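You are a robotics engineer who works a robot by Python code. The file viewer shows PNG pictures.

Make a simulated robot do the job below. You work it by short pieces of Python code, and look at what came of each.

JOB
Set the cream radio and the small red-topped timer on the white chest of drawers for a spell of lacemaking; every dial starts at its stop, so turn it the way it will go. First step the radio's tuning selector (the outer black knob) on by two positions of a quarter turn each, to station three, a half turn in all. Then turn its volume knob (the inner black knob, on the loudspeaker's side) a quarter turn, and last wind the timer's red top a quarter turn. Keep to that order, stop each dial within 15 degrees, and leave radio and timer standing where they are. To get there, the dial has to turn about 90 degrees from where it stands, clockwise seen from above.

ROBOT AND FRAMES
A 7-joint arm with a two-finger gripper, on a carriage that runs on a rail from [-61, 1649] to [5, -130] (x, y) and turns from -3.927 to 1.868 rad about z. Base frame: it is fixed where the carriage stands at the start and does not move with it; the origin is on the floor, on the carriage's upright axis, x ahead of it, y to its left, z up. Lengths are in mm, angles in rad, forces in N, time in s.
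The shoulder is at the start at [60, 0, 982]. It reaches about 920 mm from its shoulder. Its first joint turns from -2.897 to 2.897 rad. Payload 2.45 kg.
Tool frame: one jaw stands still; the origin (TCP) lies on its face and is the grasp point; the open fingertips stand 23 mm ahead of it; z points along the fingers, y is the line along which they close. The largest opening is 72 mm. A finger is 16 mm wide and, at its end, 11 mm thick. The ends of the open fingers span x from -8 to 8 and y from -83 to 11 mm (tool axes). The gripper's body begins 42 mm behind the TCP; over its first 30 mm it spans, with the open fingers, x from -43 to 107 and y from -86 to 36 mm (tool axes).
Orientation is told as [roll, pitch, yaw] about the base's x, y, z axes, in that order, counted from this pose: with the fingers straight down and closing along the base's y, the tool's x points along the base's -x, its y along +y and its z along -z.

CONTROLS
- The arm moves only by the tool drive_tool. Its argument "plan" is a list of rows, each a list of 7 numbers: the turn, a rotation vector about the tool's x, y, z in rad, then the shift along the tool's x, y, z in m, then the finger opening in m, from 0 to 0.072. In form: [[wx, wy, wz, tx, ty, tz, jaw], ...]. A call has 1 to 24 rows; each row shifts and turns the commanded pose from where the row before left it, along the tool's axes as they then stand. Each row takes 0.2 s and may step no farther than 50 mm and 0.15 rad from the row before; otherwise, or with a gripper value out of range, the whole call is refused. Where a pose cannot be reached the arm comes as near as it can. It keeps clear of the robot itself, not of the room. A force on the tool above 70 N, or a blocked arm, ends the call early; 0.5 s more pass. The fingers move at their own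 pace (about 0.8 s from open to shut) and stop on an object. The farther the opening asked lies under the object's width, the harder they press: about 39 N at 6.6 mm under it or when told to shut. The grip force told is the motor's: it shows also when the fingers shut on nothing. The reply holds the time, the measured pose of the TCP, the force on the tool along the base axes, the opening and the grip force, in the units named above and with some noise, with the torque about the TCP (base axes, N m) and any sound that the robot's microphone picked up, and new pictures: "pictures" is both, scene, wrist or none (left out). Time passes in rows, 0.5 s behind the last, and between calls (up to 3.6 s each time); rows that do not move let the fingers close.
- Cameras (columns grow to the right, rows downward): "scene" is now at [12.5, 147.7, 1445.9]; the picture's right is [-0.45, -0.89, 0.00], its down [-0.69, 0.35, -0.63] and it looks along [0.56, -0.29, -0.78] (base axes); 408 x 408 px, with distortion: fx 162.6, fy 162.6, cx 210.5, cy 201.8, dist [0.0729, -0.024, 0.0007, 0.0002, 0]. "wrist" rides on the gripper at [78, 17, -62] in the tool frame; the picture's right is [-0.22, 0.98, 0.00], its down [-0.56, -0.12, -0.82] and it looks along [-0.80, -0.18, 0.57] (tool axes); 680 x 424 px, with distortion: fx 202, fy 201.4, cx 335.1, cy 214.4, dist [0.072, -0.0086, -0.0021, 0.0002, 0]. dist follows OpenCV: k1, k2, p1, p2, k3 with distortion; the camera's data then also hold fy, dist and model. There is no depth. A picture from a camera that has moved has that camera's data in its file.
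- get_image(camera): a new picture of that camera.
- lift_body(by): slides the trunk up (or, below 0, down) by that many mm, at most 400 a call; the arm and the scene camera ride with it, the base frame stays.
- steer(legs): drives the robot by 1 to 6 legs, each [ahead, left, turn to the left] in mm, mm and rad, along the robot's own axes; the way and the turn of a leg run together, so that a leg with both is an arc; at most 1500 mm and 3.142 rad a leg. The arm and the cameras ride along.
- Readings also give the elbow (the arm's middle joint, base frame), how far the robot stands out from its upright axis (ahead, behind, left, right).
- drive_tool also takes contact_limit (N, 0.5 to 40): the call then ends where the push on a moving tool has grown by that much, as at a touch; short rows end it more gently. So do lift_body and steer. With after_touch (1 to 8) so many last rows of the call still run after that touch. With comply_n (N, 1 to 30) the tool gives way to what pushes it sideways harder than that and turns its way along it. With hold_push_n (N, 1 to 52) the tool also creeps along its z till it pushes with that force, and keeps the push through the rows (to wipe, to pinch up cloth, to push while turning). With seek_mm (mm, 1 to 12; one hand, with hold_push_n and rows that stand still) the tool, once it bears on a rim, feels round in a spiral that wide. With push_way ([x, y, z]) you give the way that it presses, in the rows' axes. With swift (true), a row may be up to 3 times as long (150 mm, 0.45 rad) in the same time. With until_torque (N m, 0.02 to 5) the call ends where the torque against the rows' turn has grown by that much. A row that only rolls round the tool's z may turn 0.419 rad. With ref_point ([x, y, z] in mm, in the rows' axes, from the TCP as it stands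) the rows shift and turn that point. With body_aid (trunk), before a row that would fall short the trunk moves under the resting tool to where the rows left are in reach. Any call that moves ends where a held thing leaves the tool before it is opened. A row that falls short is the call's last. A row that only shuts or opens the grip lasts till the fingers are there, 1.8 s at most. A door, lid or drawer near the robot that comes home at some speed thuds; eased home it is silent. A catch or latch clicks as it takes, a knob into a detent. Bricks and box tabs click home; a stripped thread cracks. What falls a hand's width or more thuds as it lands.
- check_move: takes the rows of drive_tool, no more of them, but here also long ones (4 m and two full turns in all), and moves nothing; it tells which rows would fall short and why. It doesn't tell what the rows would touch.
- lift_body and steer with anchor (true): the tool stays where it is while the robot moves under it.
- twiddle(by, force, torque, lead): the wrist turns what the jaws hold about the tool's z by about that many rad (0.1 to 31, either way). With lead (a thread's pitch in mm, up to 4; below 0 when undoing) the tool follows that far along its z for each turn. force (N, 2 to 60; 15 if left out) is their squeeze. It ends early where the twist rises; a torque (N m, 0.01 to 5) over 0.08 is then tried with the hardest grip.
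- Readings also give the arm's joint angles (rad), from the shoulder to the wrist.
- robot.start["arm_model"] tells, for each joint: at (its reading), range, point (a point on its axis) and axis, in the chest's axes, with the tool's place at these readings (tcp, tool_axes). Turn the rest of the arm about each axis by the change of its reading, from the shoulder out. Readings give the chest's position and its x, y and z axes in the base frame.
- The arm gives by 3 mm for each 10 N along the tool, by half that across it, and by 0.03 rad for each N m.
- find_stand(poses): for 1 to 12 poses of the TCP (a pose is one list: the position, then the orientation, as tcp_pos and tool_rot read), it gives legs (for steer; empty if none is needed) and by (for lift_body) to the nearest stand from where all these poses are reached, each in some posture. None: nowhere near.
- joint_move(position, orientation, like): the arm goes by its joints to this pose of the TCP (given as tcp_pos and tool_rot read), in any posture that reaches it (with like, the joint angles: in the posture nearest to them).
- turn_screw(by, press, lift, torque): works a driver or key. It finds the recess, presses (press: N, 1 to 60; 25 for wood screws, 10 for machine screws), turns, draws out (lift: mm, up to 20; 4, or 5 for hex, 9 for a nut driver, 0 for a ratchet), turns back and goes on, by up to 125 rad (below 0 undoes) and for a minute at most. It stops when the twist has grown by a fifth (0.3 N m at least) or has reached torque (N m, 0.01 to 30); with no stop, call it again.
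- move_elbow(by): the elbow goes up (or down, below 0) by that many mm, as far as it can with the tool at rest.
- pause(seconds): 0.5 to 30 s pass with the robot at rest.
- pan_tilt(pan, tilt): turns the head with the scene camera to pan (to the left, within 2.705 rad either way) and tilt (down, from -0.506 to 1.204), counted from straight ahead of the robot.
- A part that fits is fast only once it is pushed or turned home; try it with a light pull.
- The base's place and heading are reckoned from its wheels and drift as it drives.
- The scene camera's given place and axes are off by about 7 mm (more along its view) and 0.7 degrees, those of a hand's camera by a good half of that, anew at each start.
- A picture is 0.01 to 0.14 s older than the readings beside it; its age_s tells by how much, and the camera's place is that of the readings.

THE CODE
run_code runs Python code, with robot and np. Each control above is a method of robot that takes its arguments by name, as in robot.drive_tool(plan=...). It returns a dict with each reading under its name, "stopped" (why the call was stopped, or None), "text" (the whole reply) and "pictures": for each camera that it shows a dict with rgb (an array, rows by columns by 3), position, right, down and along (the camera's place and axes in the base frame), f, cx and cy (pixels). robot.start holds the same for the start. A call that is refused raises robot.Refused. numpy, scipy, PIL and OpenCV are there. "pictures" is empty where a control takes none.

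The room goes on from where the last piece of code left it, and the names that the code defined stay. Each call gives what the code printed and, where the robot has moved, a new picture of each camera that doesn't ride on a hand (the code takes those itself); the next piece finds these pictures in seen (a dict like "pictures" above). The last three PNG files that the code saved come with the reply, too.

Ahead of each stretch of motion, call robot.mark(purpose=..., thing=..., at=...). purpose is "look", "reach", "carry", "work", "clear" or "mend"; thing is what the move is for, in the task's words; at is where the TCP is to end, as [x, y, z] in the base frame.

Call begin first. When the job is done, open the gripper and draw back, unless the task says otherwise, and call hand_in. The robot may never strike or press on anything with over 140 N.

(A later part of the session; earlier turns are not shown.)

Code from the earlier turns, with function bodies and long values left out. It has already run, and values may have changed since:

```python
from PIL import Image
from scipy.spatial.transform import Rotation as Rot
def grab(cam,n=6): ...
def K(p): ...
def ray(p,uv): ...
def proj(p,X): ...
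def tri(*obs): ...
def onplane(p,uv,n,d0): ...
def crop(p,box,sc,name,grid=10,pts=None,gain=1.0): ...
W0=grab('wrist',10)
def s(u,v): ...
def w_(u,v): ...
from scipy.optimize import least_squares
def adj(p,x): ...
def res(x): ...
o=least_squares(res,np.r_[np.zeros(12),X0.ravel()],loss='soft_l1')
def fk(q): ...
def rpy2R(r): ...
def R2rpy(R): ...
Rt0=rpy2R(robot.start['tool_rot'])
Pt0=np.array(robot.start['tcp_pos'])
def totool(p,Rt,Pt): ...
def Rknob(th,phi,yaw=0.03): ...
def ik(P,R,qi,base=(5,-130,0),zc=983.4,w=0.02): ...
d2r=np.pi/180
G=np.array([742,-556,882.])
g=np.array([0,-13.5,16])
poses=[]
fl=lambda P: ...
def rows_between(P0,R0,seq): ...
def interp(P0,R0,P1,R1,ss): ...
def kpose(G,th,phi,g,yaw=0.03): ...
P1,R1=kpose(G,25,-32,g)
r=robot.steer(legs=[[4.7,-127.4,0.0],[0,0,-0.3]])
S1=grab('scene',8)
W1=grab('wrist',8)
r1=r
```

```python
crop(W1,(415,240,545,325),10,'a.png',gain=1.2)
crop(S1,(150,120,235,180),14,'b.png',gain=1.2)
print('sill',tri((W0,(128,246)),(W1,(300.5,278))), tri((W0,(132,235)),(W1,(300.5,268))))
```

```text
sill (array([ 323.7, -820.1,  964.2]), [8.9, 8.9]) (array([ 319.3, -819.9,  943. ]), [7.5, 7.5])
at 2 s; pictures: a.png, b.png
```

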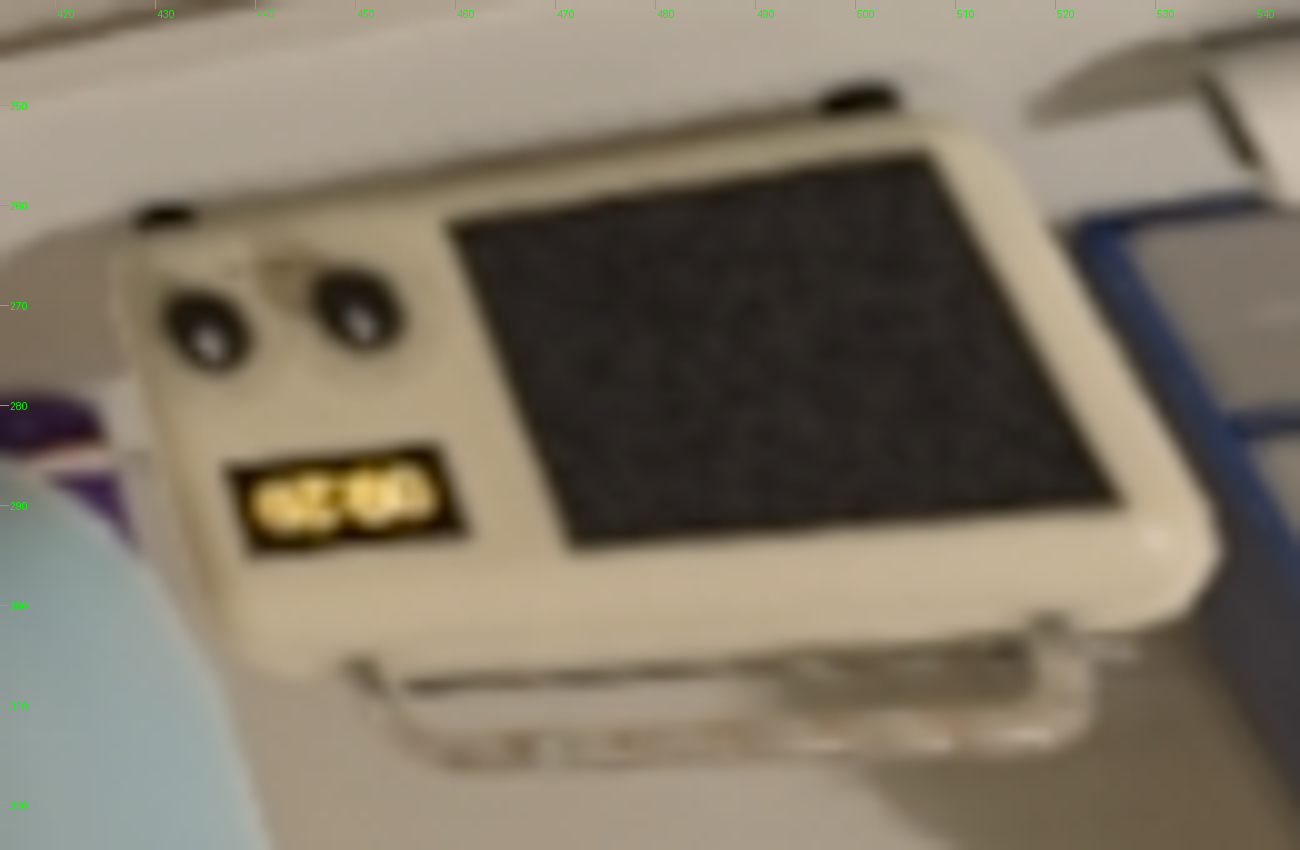

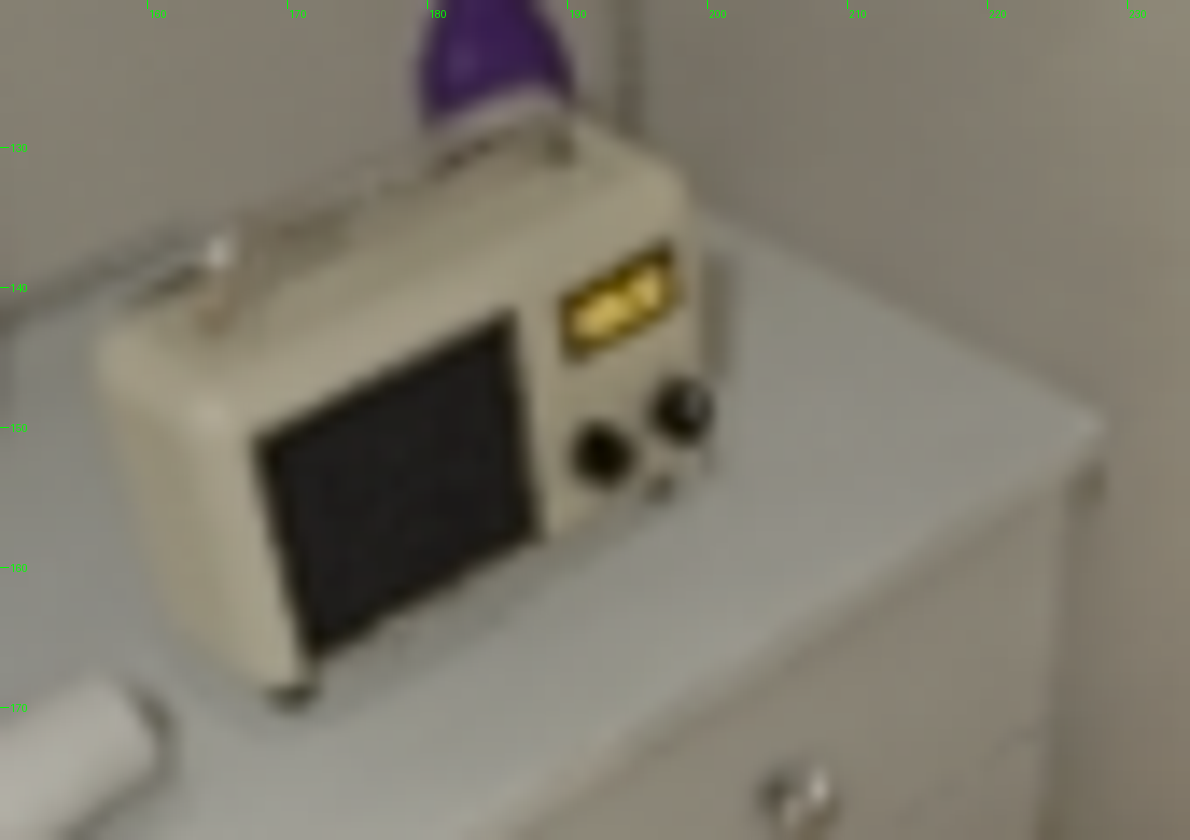

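```python
ob1={'tune':((198.3,148.8),(435.3,272.5)),'vol':((192.6,151.9),(450.2,270.3)),'spkBL':((171.6,166.7),(507.5,254.5)),'spkBR':((188.3,157.7),(458.8,261.7)),'spkTL':((167.5,150.7),(527.3,290.2)),'spkTR':((186.2,141.4),(471.5,294.5)),'footL':((170.2,169.3),(500.5,249.5)),'footR':((196.7,154.3),(431,261.2)),'kR':((206.5,176.5),(424.5,220.5)),'kL':((146.9,217.3),(622.5,169))}
def carry(x,h):
    R=Rot.from_euler('z',h).as_matrix();return np.r_[R@x[:3],R@x[3:6]]
xs=o.x[:12].copy()
for n,(a,b) in ob1.items(): print(n,tri((adj(S1,carry(xs[:6],-.306)),a),(adj(W1,carry(xs[6:12],-.306)),b)),tri((S1,a),(W1,b)))
def pose(r): return np.array(r['tcp_pos']),rpy2R(r['tool_rot'])
Pc,Rc=pose(r1)
G=np.array([742,-556,882.])
P1,R1=kpose(G,25,-32,g);Ppre=P1-120*R1[:,2]
base=(4.8,-126.4,-.3055)
qq,e,pts=ik(Ppre,R1,np.array([.2,.8,-.1,1.7,2.1,.6,0]),base,981);print(qq.round(2),e,pts.round(0),Ppre)
qa=np.array(r1['joint angles']);Rb=Rot.from_euler('z',base[2]).as_matrix()
for a in np.linspace(0,1,9):
    p,R,pt=fk(qa+(qq-qa)*a);print((Rb@p+[4.8,-126.4,981]).round(0),(Rb@R)[:,2].round(2),(Rb@R)[:,0].round(2))
print(Rot.from_matrix(R1@Rc.T).as_rotvec())
```

```text
tune (array([ 732.3, -563.7,  880.6]), [1.3, 1.3]) (array([ 749.9, -562.1,  872.8]), [3.9, 3.9])
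vol (array([ 732.6, -518.1,  880.1]), [1.3, 1.3]) (array([ 749.4, -515.4,  872.8]), [3.7, 3.7])
spkBL (array([ 732.2, -358.9,  857.1]), [2.3, 2.3]) (array([ 746.6, -353.1,  851.5]), [1.9, 1.9])
spkBR (array([ 736.9, -485. ,  854.1]), [0.9, 0.9]) (array([ 753.7, -481.5,  846.6]), [3.9, 3.9])
spkTL (array([ 734.6, -358. ,  959.6]), [1.4, 1.4]) (array([ 747.3, -352.7,  956.1]), [3.4, 3.4])
spkTR (array([ 738.9, -485.3,  958.2]), [1.1, 1.1]) (array([ 753.8, -482.1,  953.2]), [4.2, 4.2])
footL (array([ 758.3, -361.5,  825.9]), [1.0, 1.0]) (array([ 773.4, -355.7,  819.7]), [5.3, 5.3])
footR (array([ 755.4, -567.6,  829.9]), [0.3, 0.3]) (array([ 774.4, -565.9,  820.7]), [4.8, 4.8])
kR (array([ 642.9, -544.3,  724.3]), [3.2, 3.2]) (array([ 661.9, -542.4,  711.6]), [0.7, 0.7])
kL (array([632.8, -99. , 724.4]), [2.1, 2.1]) (array([643. , -89.8, 720.1]), [0.2, 0.2])
[ 0.34  0.78 -0.15  1.74  2.08  0.9  -0.28] 0.00014017895275348136 [[  62. -144.  813.]
 [  62. -144.  981.]
 [ 131. -196. 1068.]
 [ 309. -336. 1243.]
 [ 371. -403. 1181.]
 [ 452. -505. 1003.]
 [ 516. -519.  978.]] [ 618.22741734 -540.69669993  937.89639334]
[  20. -553. 1061.] [ 0.  0. -1.] [-0.95  0.3  -0.  ]
[ 110. -578. 1041.] [ 0.23 -0.   -0.97] [-0.85  0.49 -0.2 ]
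[ 200. -593. 1028.] [ 0.43  0.   -0.9 ] [-0.66  0.68 -0.31]
[ 287. -600. 1018.] [ 0.6  0.  -0.8] [-0.43  0.85 -0.31]
[ 368. -600. 1009.] [ 0.73 -0.   -0.69] [-0.18  0.96 -0.2 ]
[ 443. -594.  999.] [ 0.82 -0.03 -0.57] [0.04 1.   0.02]
[ 510. -582.  984.] [ 0.88 -0.07 -0.47] [0.23 0.93 0.28]
[ 568. -564.  964.] [ 0.91 -0.13 -0.4 ] [0.35 0.76 0.55]
[ 618. -541.  938.] [ 0.91 -0.2  -0.36] [0.41 0.49 0.77]
[ 1.28617709 -0.80838206 -2.07437723]
at 2 s; pictures: none, as the robot has not moved
```

```python
G=np.array([742,-561,880.])
P1,R1=kpose(G,25,-32,g);Ppre=P1-120*R1[:,2]
robot.mark(purpose='reach',thing="radio's tuning selector",at=[float(a) for a in P1])
r=robot.joint_move(position=[float(a) for a in Ppre],orientation=[float(a) for a in R2rpy(R1)],like=[float(a) for a in qq])
print(r['text']);r2=r
S2=grab('scene',8);W2=grab('wrist',8)
Image.fromarray(W2['rgb']).resize((1360,848),Image.LANCZOS).save('b.png')
crop(S2,(150,100,270,220),9,'a.png',gain=1.2)
print(Ppre,R2rpy(R1))
```

```text
clock: 6.7
tcp_pos: [618.1, -544.7, 936.2]
tool_rot: [0.981, 0.874, -2.254]
force: [0.4, 1.1, -0.4]
torque: [-0.01, 0.0, 0.01]
width: 72.0
grip_force: 0.1
joint angles: [0.342, 0.792, -0.152, 1.731, 2.068, 0.908, -0.281]
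elbow: [309.6, -344.1, 1238.6]
trunk travel left (down, up): [-465.0, 125.0]
robot x, y, heading: [5.1, -120.3, -0.311]
stands out: [738.0, 782.0, 1912.0, 293.0]
chest position: [5.0, -126.2, 981.2]
chest axes: [[0.9536, -0.301, 0.0], [0.301, 0.9536, -0.0002], [0.0001, 0.0002, 1.0]]
head pan, tilt: [-0.471, 0.887]
[ 618.22741734 -545.69669993  935.89639334] [ 0.97613312  0.87663826 -2.26242853]
at 7 s; pictures: scene, b.png, a.png
```

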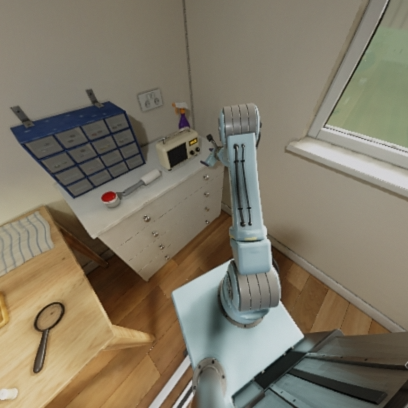

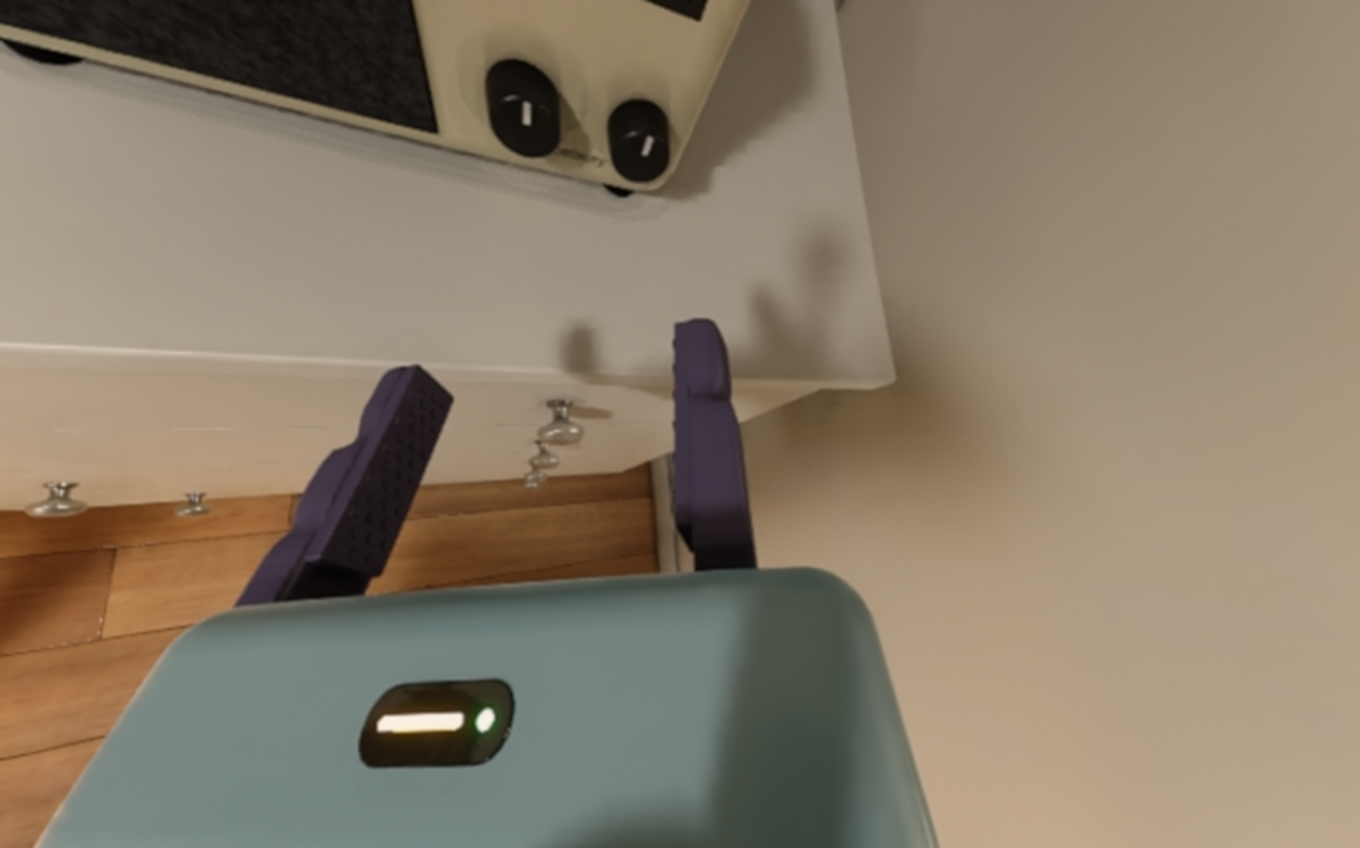

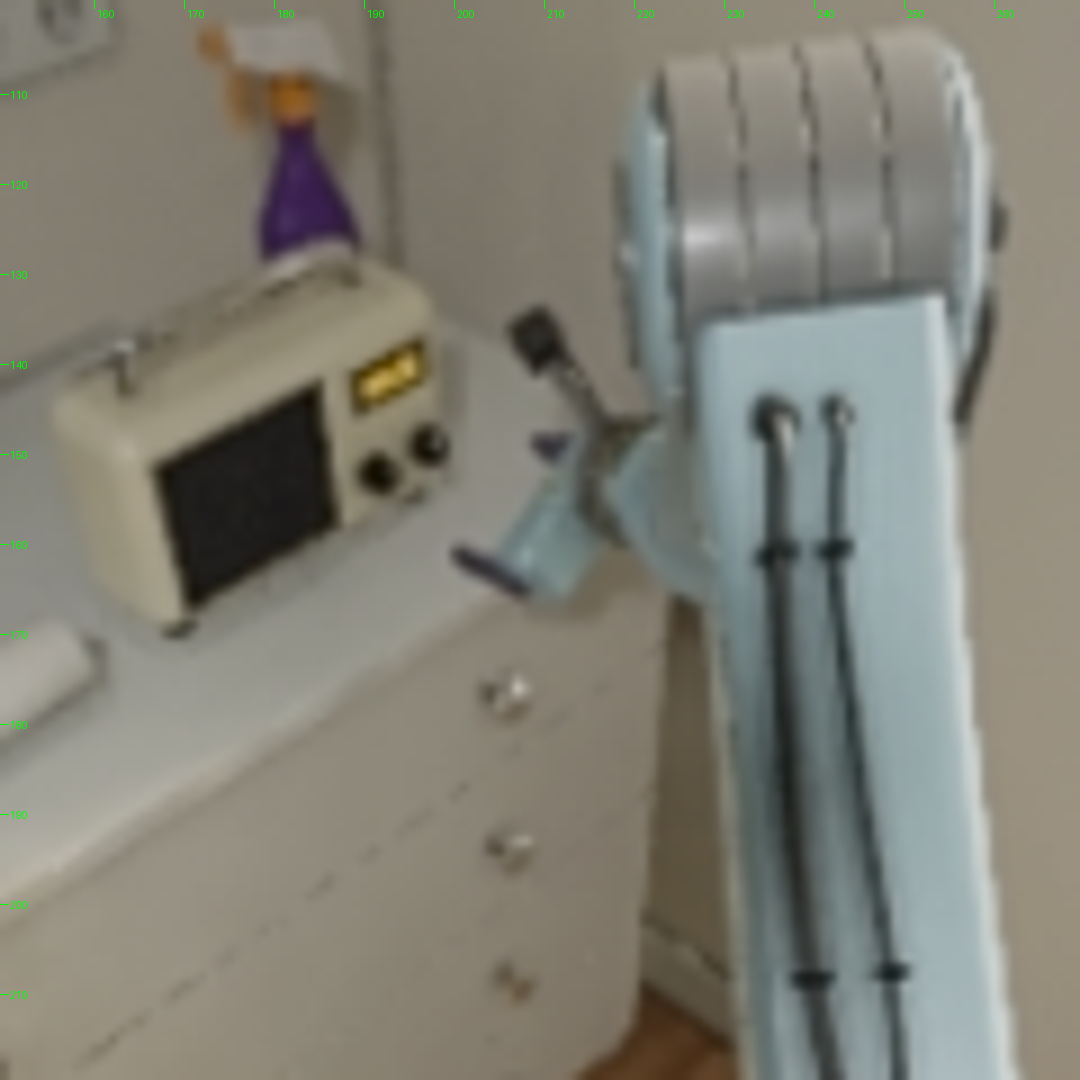

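```python
crop(W2,(205,0,385,115),7,'a.png',gain=1.8)
crop(W2,(170,140,460,300),4,'b.png',grid=20,gain=1.5)
print({k:np.round(W2[k],3) for k in('position','right','down','along')})
Pc,Rc=pose(r2);WT2=totool(W2,Rc,Pc);print({k:WT2[k].round(3) for k in('position','right','down','along')})
```

```text
{'position': array([ 593.7, -509.1, 1027.8]), 'right': array([-0.061, -0.932,  0.356]), 'down': array([-0.979, -0.014, -0.203]), 'along': array([ 0.194, -0.361, -0.912])}
{'position': array([ 78.082,  18.05 , -61.893]), 'right': array([-0.216,  0.976, -0.002]), 'down': array([-0.559, -0.125, -0.82 ]), 'along': array([-0.801, -0.176,  0.573])}
at 7 s; pictures: a.png, b.png
```

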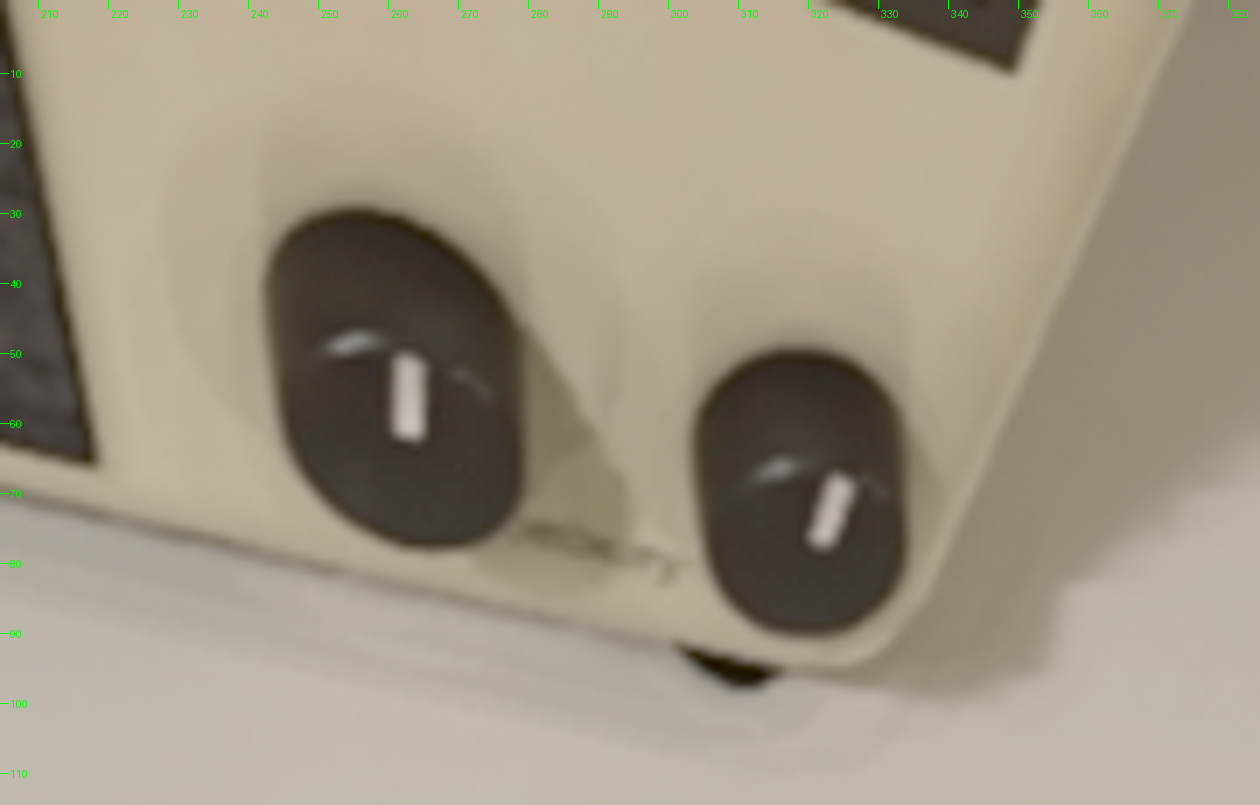

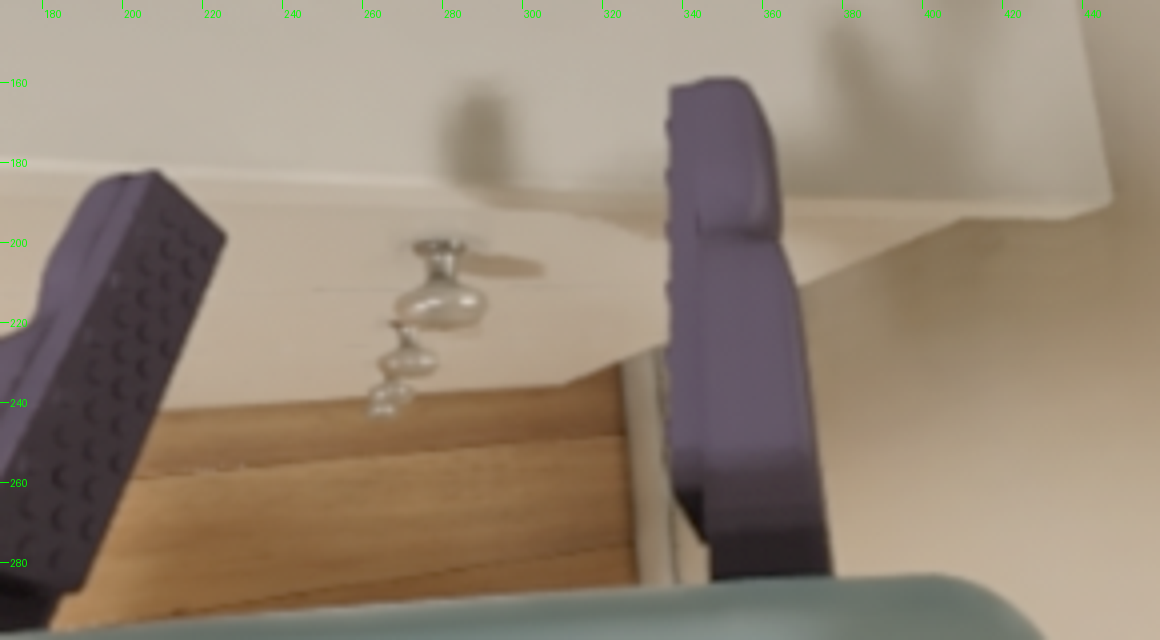

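```python
WTn=dict(WT2);WTn['position']=np.array([78,17,-62.])
print(proj(WTn,np.array([[8,0,23],[8,-72,23],[-8,-72,23.],[8,0,-23],[-8,-72,-23]])).round(1))
for n,a,b in[('tune mark',(435.4,273.8),(323.3,72.6)),('vol mark',(450.7,271.6),(263,56.3)),('spkBR',(458.8,261.7),(218.3,66)),('dispBR',(436.7,286),(349.7,10.3)),('footR',(431,260.5),(310,96)),('kR',(424.5,220.5),(280,215))]:
    print(n,tri((W1,a),(W2,b)))
print('FR',tri((S2,(226.7,150)),(W2,(447.3,189.5))))
```

```text
[[331.9 160.9]
 [211.1 180.9]
 [229.2 198.2]
 [331.2 237.4]
 [201.7 267.2]]
tune mark (array([ 755.6, -565.3,  878.9]), [0.2, 0.2])
vol mark (array([ 753.2, -516. ,  879.4]), [1.3, 1.3])
spkBR (array([ 763.5, -481.3,  847.2]), [2.1, 2.1])
dispBR (array([ 774.1, -574.8,  915.7]), [0.6, 0.6])
footR (array([ 783. , -568.6,  819.2]), [0.2, 0.2])
kR (array([ 658.1, -542.6,  714.4]), [0.0, 0.0])
FR (array([ 671.9, -747.4,  823.1]), [10.7, 10.7])
at 7 s; pictures: none, as the robot has not moved
```

```python
CMD=[Ppre.copy(),R1.copy(),72.]
def drive(seq,**kw):
    rows=rows_between(CMD[0],CMD[1],seq)
    r=robot.drive_tool(plan=rows,**kw)
    if r['stopped'] is None: CMD[:]=[np.array(seq[-1][0]),seq[-1][1],seq[-1][2]]
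    else: CMD[:]=[*pose(r),seq[-1][2]]
    P,R=pose(r);print('stopped:',r['stopped'],'| err',(P-seq[-1][0]).round(1),(Rot.from_matrix(R@seq[-1][1].T).as_rotvec()/d2r).round(2))
    return r
def ease(n): 
    t=np.arange(1,n+1)/n;return t*t*(3-2*t)
def line(P1,R1,j,n,fr=None):
    P0,R0,j0=fr or CMD
    return [(P,R,j) for P,R in interp(P0,R0,P1,R1,ease(n))]
G=np.array([760,-565,874.])
P1,R1=kpose(G,25,-32,np.array([0,-18,16.]));Pm=P1-55*R1[:,2]
print(Pm,P1)
robot.mark(purpose='reach',thing="radio's tuning selector",at=[float(a) for a in P1])
r3=drive(line(Pm,R1,38,5));print(r3['text'])
W3=grab('wrist',8)
Image.fromarray(W3['rgb']).resize((1360,848),Image.LANCZOS).save('b.png')
crop(W3,(170,30,400,200),6,'a.png',gain=1.8)
```

```text
[ 695.66202924 -566.29459523  908.98499023] [ 745.85599603 -577.11131495  889.27295655]
stopped: None | err [-0.5 -1.1 -0.1] [-0.23 -0.04  0.27]
clock: 8.1
tcp_pos: [695.2, -567.4, 908.9]
tool_rot: [0.981, 0.874, -2.254]
force: [0.7, 0.5, 0.2]
torque: [0.0, 0.05, -0.02]
width: 38.0
grip_force: 0.0
joint angles: [0.309, 0.969, -0.133, 1.414, 2.063, 0.757, -0.108]
elbow: [347.2, -354.9, 1180.7]
joints allow a turn about the tool's z of: [4.363, -4.189]
trunk travel left (down, up): [-465.0, 125.0]
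robot x, y, heading: [5.1, -120.3, -0.311]
stands out: [818.0, 782.0, 1912.0, 294.0]
chest position: [5.0, -126.4, 981.2]
chest axes: [[0.9536, -0.301, -0.0001], [0.301, 0.9536, 0.0], [0.0001, -0.0001, 1.0]]
head pan, tilt: [-0.471, 0.887]
at 8 s; pictures: scene, b.png, a.png
```

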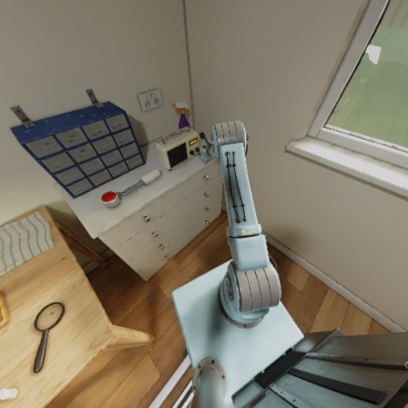

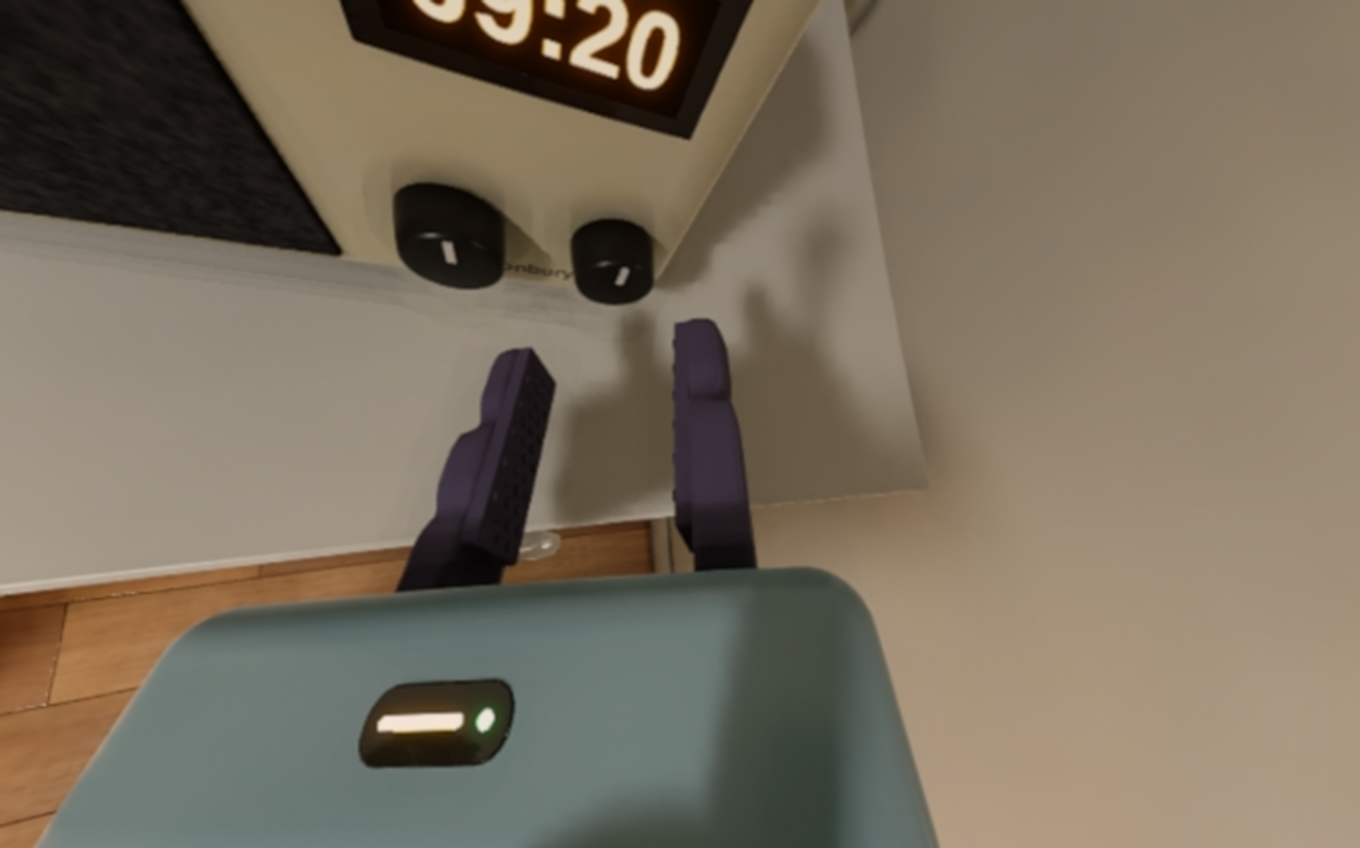

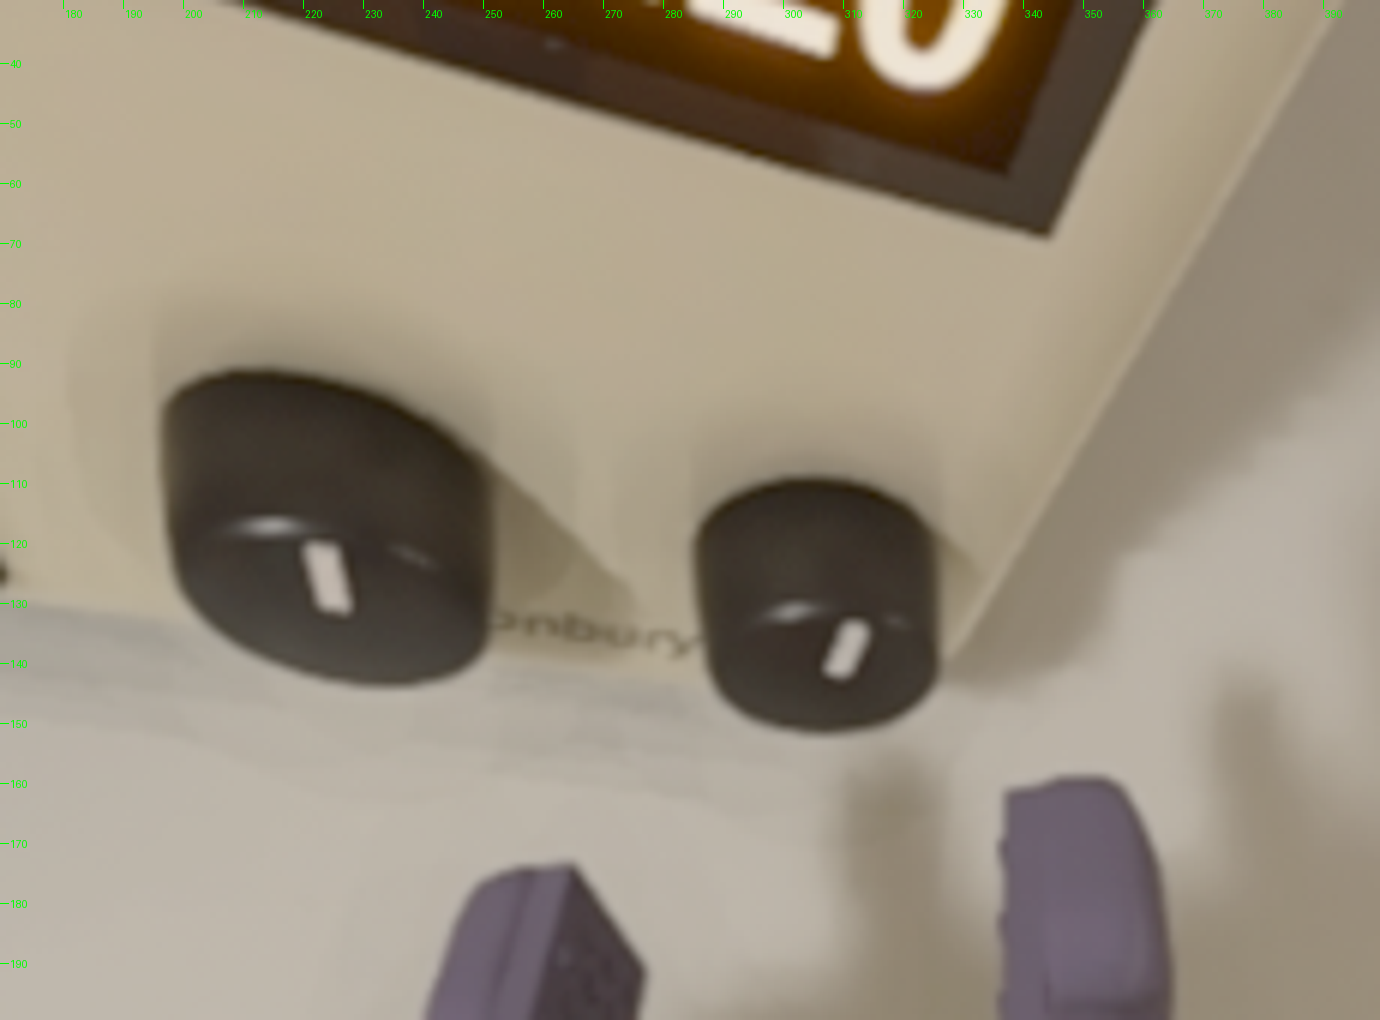

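```python
from scipy.ndimage import map_coordinates
def lin(p): return (p['rgb'].astype(float)/255)**2.2
def outline(p,c,rmax,n=48,rmin=8,skip=()):
    gI=p['rgb'].astype(float).mean(2);out=[]
    for a in np.arange(n)*2*np.pi/n:
        rr=np.arange(rmin,rmax,.1);v=map_coordinates(gI,[c[1]+rr*np.sin(a),c[0]+rr*np.cos(a)],order=3)
        dark=np.where(v<45)[0]
        if len(dark)==0: continue
        i0=dark[-1]
        dv=np.gradient(v);lo=max(i0-15,0);hi=min(i0+30,len(v));i=lo+np.argmax(dv[lo:hi])
        if dv[i]<1.5: continue
        out.append([c[0]+rr[i]*np.cos(a),c[1]+rr[i]*np.sin(a)])
    return np.array(out)
E={('t',2):outline(W2,(319,70),24),('v',2):outline(W2,(261,53),29),('t',3):outline(W3,(305.5,130),26),('v',3):outline(W3,(224,117),36)}
crop(W2,(230,20,345,100),10,'a.png',gain=1.5,pts=np.r_[E['t',2],E['v',2]])
crop(W3,(160,75,345,165),7,'b.png',gain=1.5,pts=np.r_[E['t',3],E['v',3]])
crop(W3,(215,150,385,300),7,'c.png',gain=1.8)
for r_,W in((r2,W2),(r3,W3)):
    Pc,Rc=pose(r_);t=totool(W,Rc,Pc);print({k:t[k].round(4) for k in('position','right','down','along')})
```

```text
{'position': array([ 78.0819,  18.0496, -61.8927]), 'right': array([-0.2157,  0.9765, -0.002 ]), 'down': array([-0.559 , -0.1251, -0.8196]), 'along': array([-0.8006, -0.1757,  0.5729])}
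{'position': array([ 79.1107,  18.8409, -62.7023]), 'right': array([-2.174e-01,  9.761e-01,  1.000e-04]), 'down': array([-0.5601, -0.1247, -0.819 ]), 'along': array([-0.7995, -0.1781,  0.5737])}
at 8 s; pictures: a.png, b.png, c.png
```

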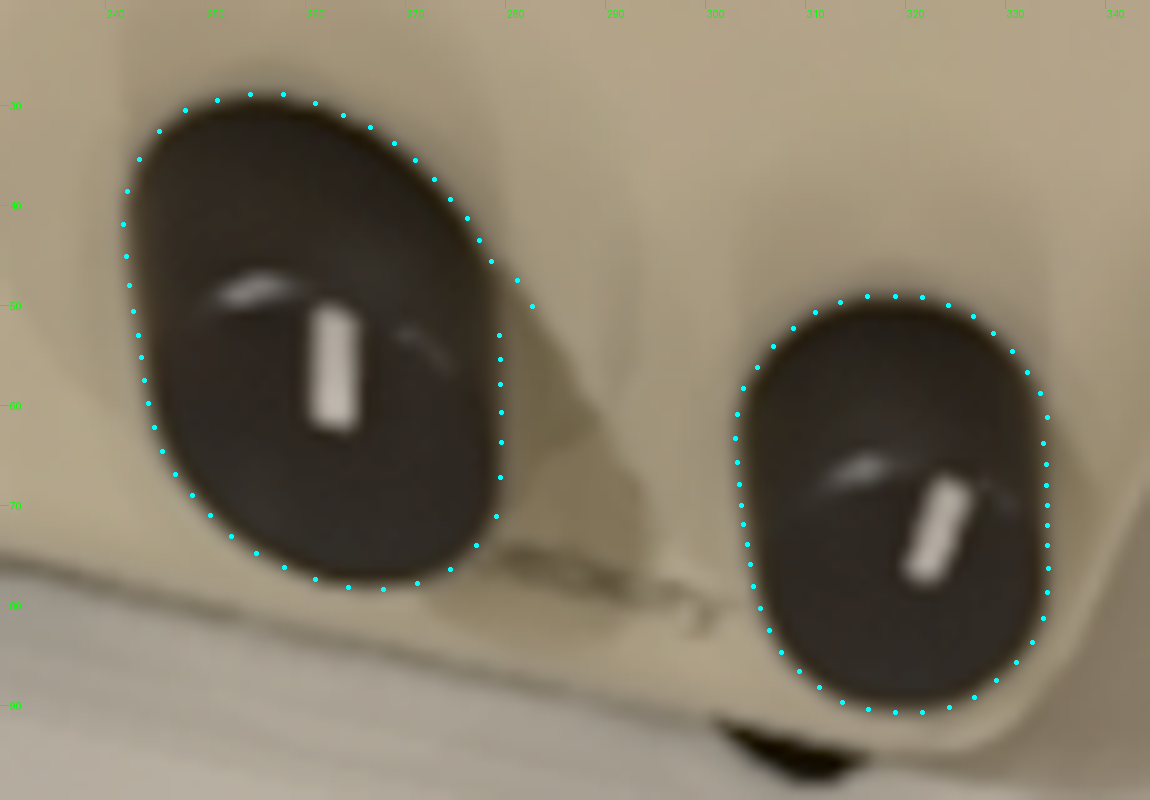

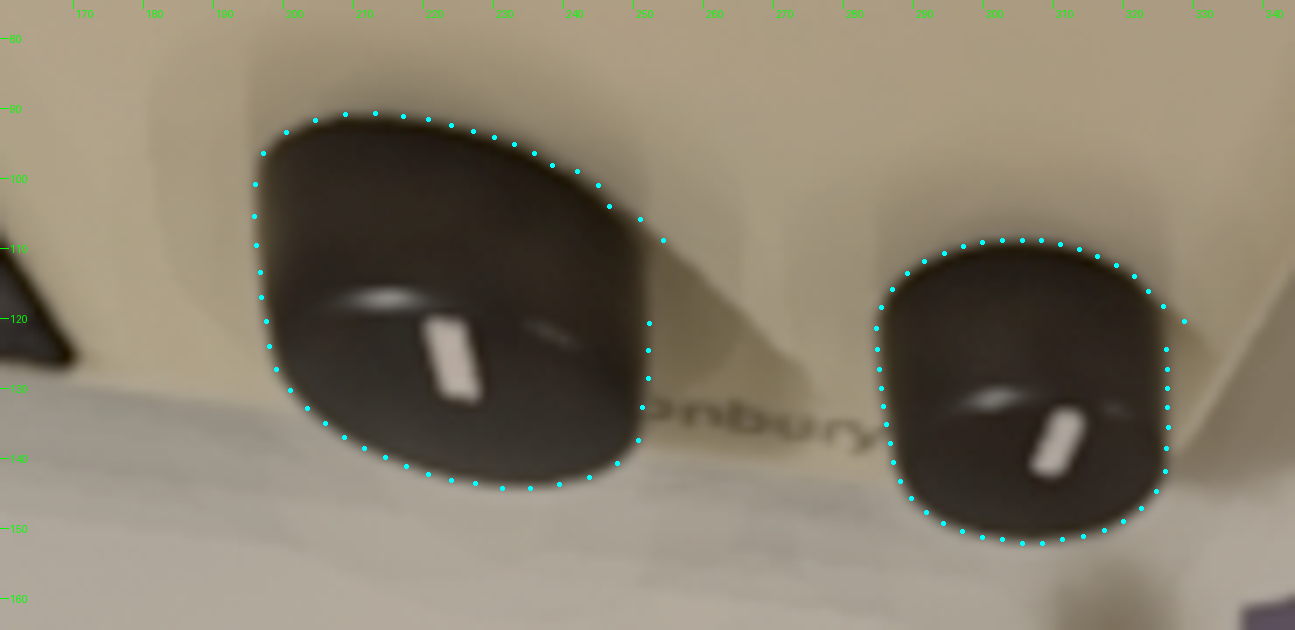

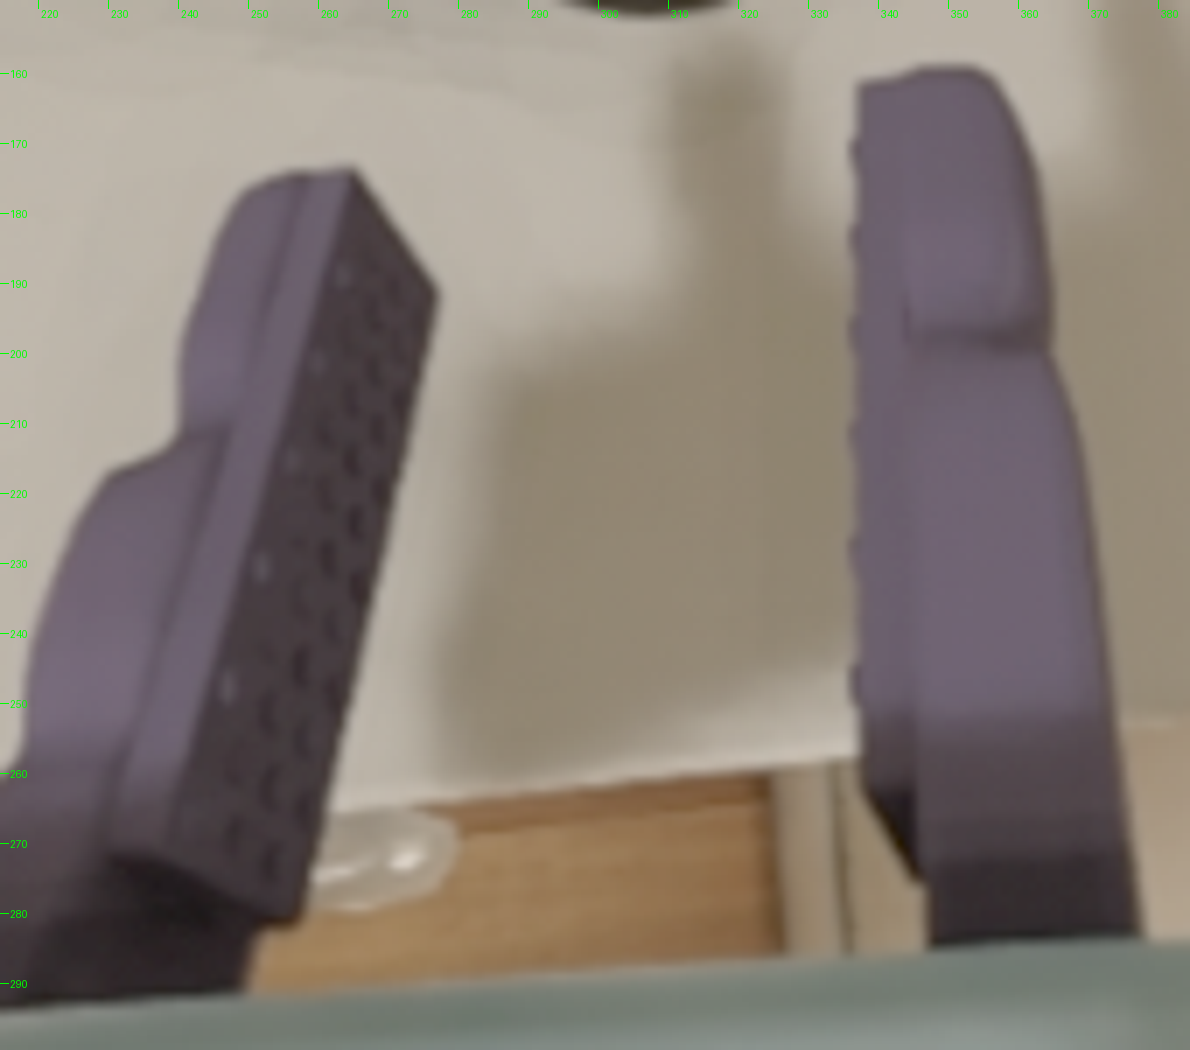

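```python
t=robot.get_image(camera='wrist');print(t['text'],t['taken'],t['pictures']['wrist']['position'],W3['position'])
al=np.array([-0.7995,-0.1782,0.5735]);al/=np.linalg.norm(al);ri=np.array([-0.2174,0.9761,0]);ri-=al*(ri@al);ri/=np.linalg.norm(ri);dn=np.cross(al,ri)
RM=np.c_[ri,dn,al];PM=np.array([78,17.4,-62.])
def toolof(W):
    Rc=np.c_[W['right'],W['down'],W['along']];u,_,v=np.linalg.svd(Rc);R=u@v@RM.T
    return W['position']-R@PM,R
for W,r_ in((W0,robot.start),(W1,r1),(W2,r2),(W3,r3)): print(toolof(W)[0].round(1),r_['tcp_pos'],R2rpy(toolof(W)[1]).round(3),r_['tool_rot'])
def cam(W,m,d=np.zeros(6),tool=False):
    P,R=(np.zeros(3),np.eye(3)) if tool else toolof(W)
    P=P+d[:3];R=Rot.from_rotvec(d[3:]).as_matrix()@R
    C=R@Rot.from_rotvec(m[3:6]).as_matrix()@RM
    q=dict(W);q['position']=P+R@(PM+m[:3]);q['right'],q['down'],q['along']=C.T;return q
def cylres(p,c,n,r,L,pts):
    a=np.linspace(0,2*np.pi,72,endpoint=False);u=np.cross(n,[0.3,0.2,0.9]);u/=np.linalg.norm(u);v=np.cross(n,u)
    ring=r*(np.outer(np.cos(a),u)+np.outer(np.sin(a),v))
    uv=proj(p,np.r_[c+ring,c+ring+n*L])
    th=np.linspace(0,2*np.pi,180,endpoint=False);D=np.c_[np.cos(th),np.sin(th)]
    return ((pts@D.T)-(uv@D.T).max(0)).max(1)
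fing=[(72,(1,-1,0),(208.3,182)),(72,(-1,-1,0),(226.3,199)),(38,(1,-1,0),(265.2,173.3)),(38,(-1,-1,0),(277.2,191.3)),(38,(1,1,0),(337.2,161.2)),(38,(1,1,1),(337.7,262)),(38,(1,-1,1),(238.5,272.5)),(38,(-1,-1,1),(257.3,281.5))]
def fingres(m,f):
    e,hw,zt,zb=f;c=cam(W3,m,tool=True)
    X=np.array([[s[0]*hw,(e if s[1]>0 else -w-e),(zb if s[2] else zt)] for w,s,_ in fing])
    return np.r_[(proj(c,X)-np.array([u for _,_,u in fing])).ravel()/.6,(e-.6)/.7,(hw-8)/.4,(zt-23)/.5,(zb+23)/10]
of=least_squares(lambda x:np.r_[fingres(x[:6],x[6:]),x[:3]/2.5,x[3:6]/.005],np.r_[np.zeros(6),.5,8,23,-23]);print(of.x.round(3),of.fun.round(1))
```

```text
taken  [ 670.5 -531.8 1002. ] [ 670.5 -531.8 1002. ]
[ 144.7 -401.6 1064.7] [142.5, -401.9, 1062.7] [-0.001  0.     0.   ] [0.001, -0.003, -0.002]
[  20.4 -552.2 1062.5] [19.4, -553.7, 1062.5] [ 0.003 -0.001 -0.306] [-0.001, -0.001, -0.306]
[ 618.2 -545.5  936.6] [618.1, -544.7, 936.2] [ 0.983  0.872 -2.254] [0.981, 0.874, -2.254]
[ 695.1 -567.9  910.8] [695.2, -567.4, 908.9] [ 0.981  0.874 -2.254] [0.981, 0.874, -2.254]
[-1.9780e+00 -2.4960e+00  2.9270e+00 -3.0000e-03 -4.0000e-03 -2.0000e-03
  9.4700e-01  7.4060e+00  2.2904e+01 -3.1491e+01] [ 0.9  0.6  0.1 -0.5 -0.2  0.3  0.3 -0.2 -0.8  0.1  0.4  0.3 -1.3 -1.7
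  0.6  1.3  0.5 -1.5 -0.2 -0.8 -0.8 -1.   1.2 -0.6 -0.8 -0.5]
at 8 s; pictures: none, as the robot has not moved
```

```python
def edgepts(p,a,b,n=12,hw=4,sign=0):
    gI=p['rgb'].astype(float).mean(2);a=np.array(a,float);b=np.array(b,float);d=(b-a)/np.linalg.norm(b-a);nn=np.array([-d[1],d[0]]);out=[]
    ss=np.arange(-hw,hw,.1)
    for t in np.linspace(0,1,n):
        c=a+(b-a)*t
        v=np.mean([map_coordinates(gI,[c[1]+k*d[1]+ss*nn[1],c[0]+k*d[0]+ss*nn[0]],order=3) for k in(-1,0,1)],0)
        dv=np.gradient(v);i=np.argmax(np.abs(dv) if sign==0 else sign*dv);out.append(c+ss[i]*nn)
    return np.array(out)
L={('spkB',2):edgepts(W2,(25,9),(212,64.5),hw=5,sign=1),('spkB',3):edgepts(W3,(5,105),(163,126),sign=1),('dispB',3):edgepts(W3,(182,21),(340,68),sign=1),('spkR',3):edgepts(W3,(96,8),(167,121),sign=-1),('spkR',2):edgepts(W2,(206.5,3),(217.5,61),sign=-1)}
crop(W2,(0,0,480,230),3,'a.png',grid=20,gain=1.3,pts=np.concatenate([v for k,v in L.items() if k[1]==2]))
crop(W3,(0,0,480,310),3,'b.png',grid=20,gain=1.3,pts=np.concatenate([v for k,v in L.items() if k[1]==3]))
```

```text
at 8 s; pictures: a.png, b.png
```

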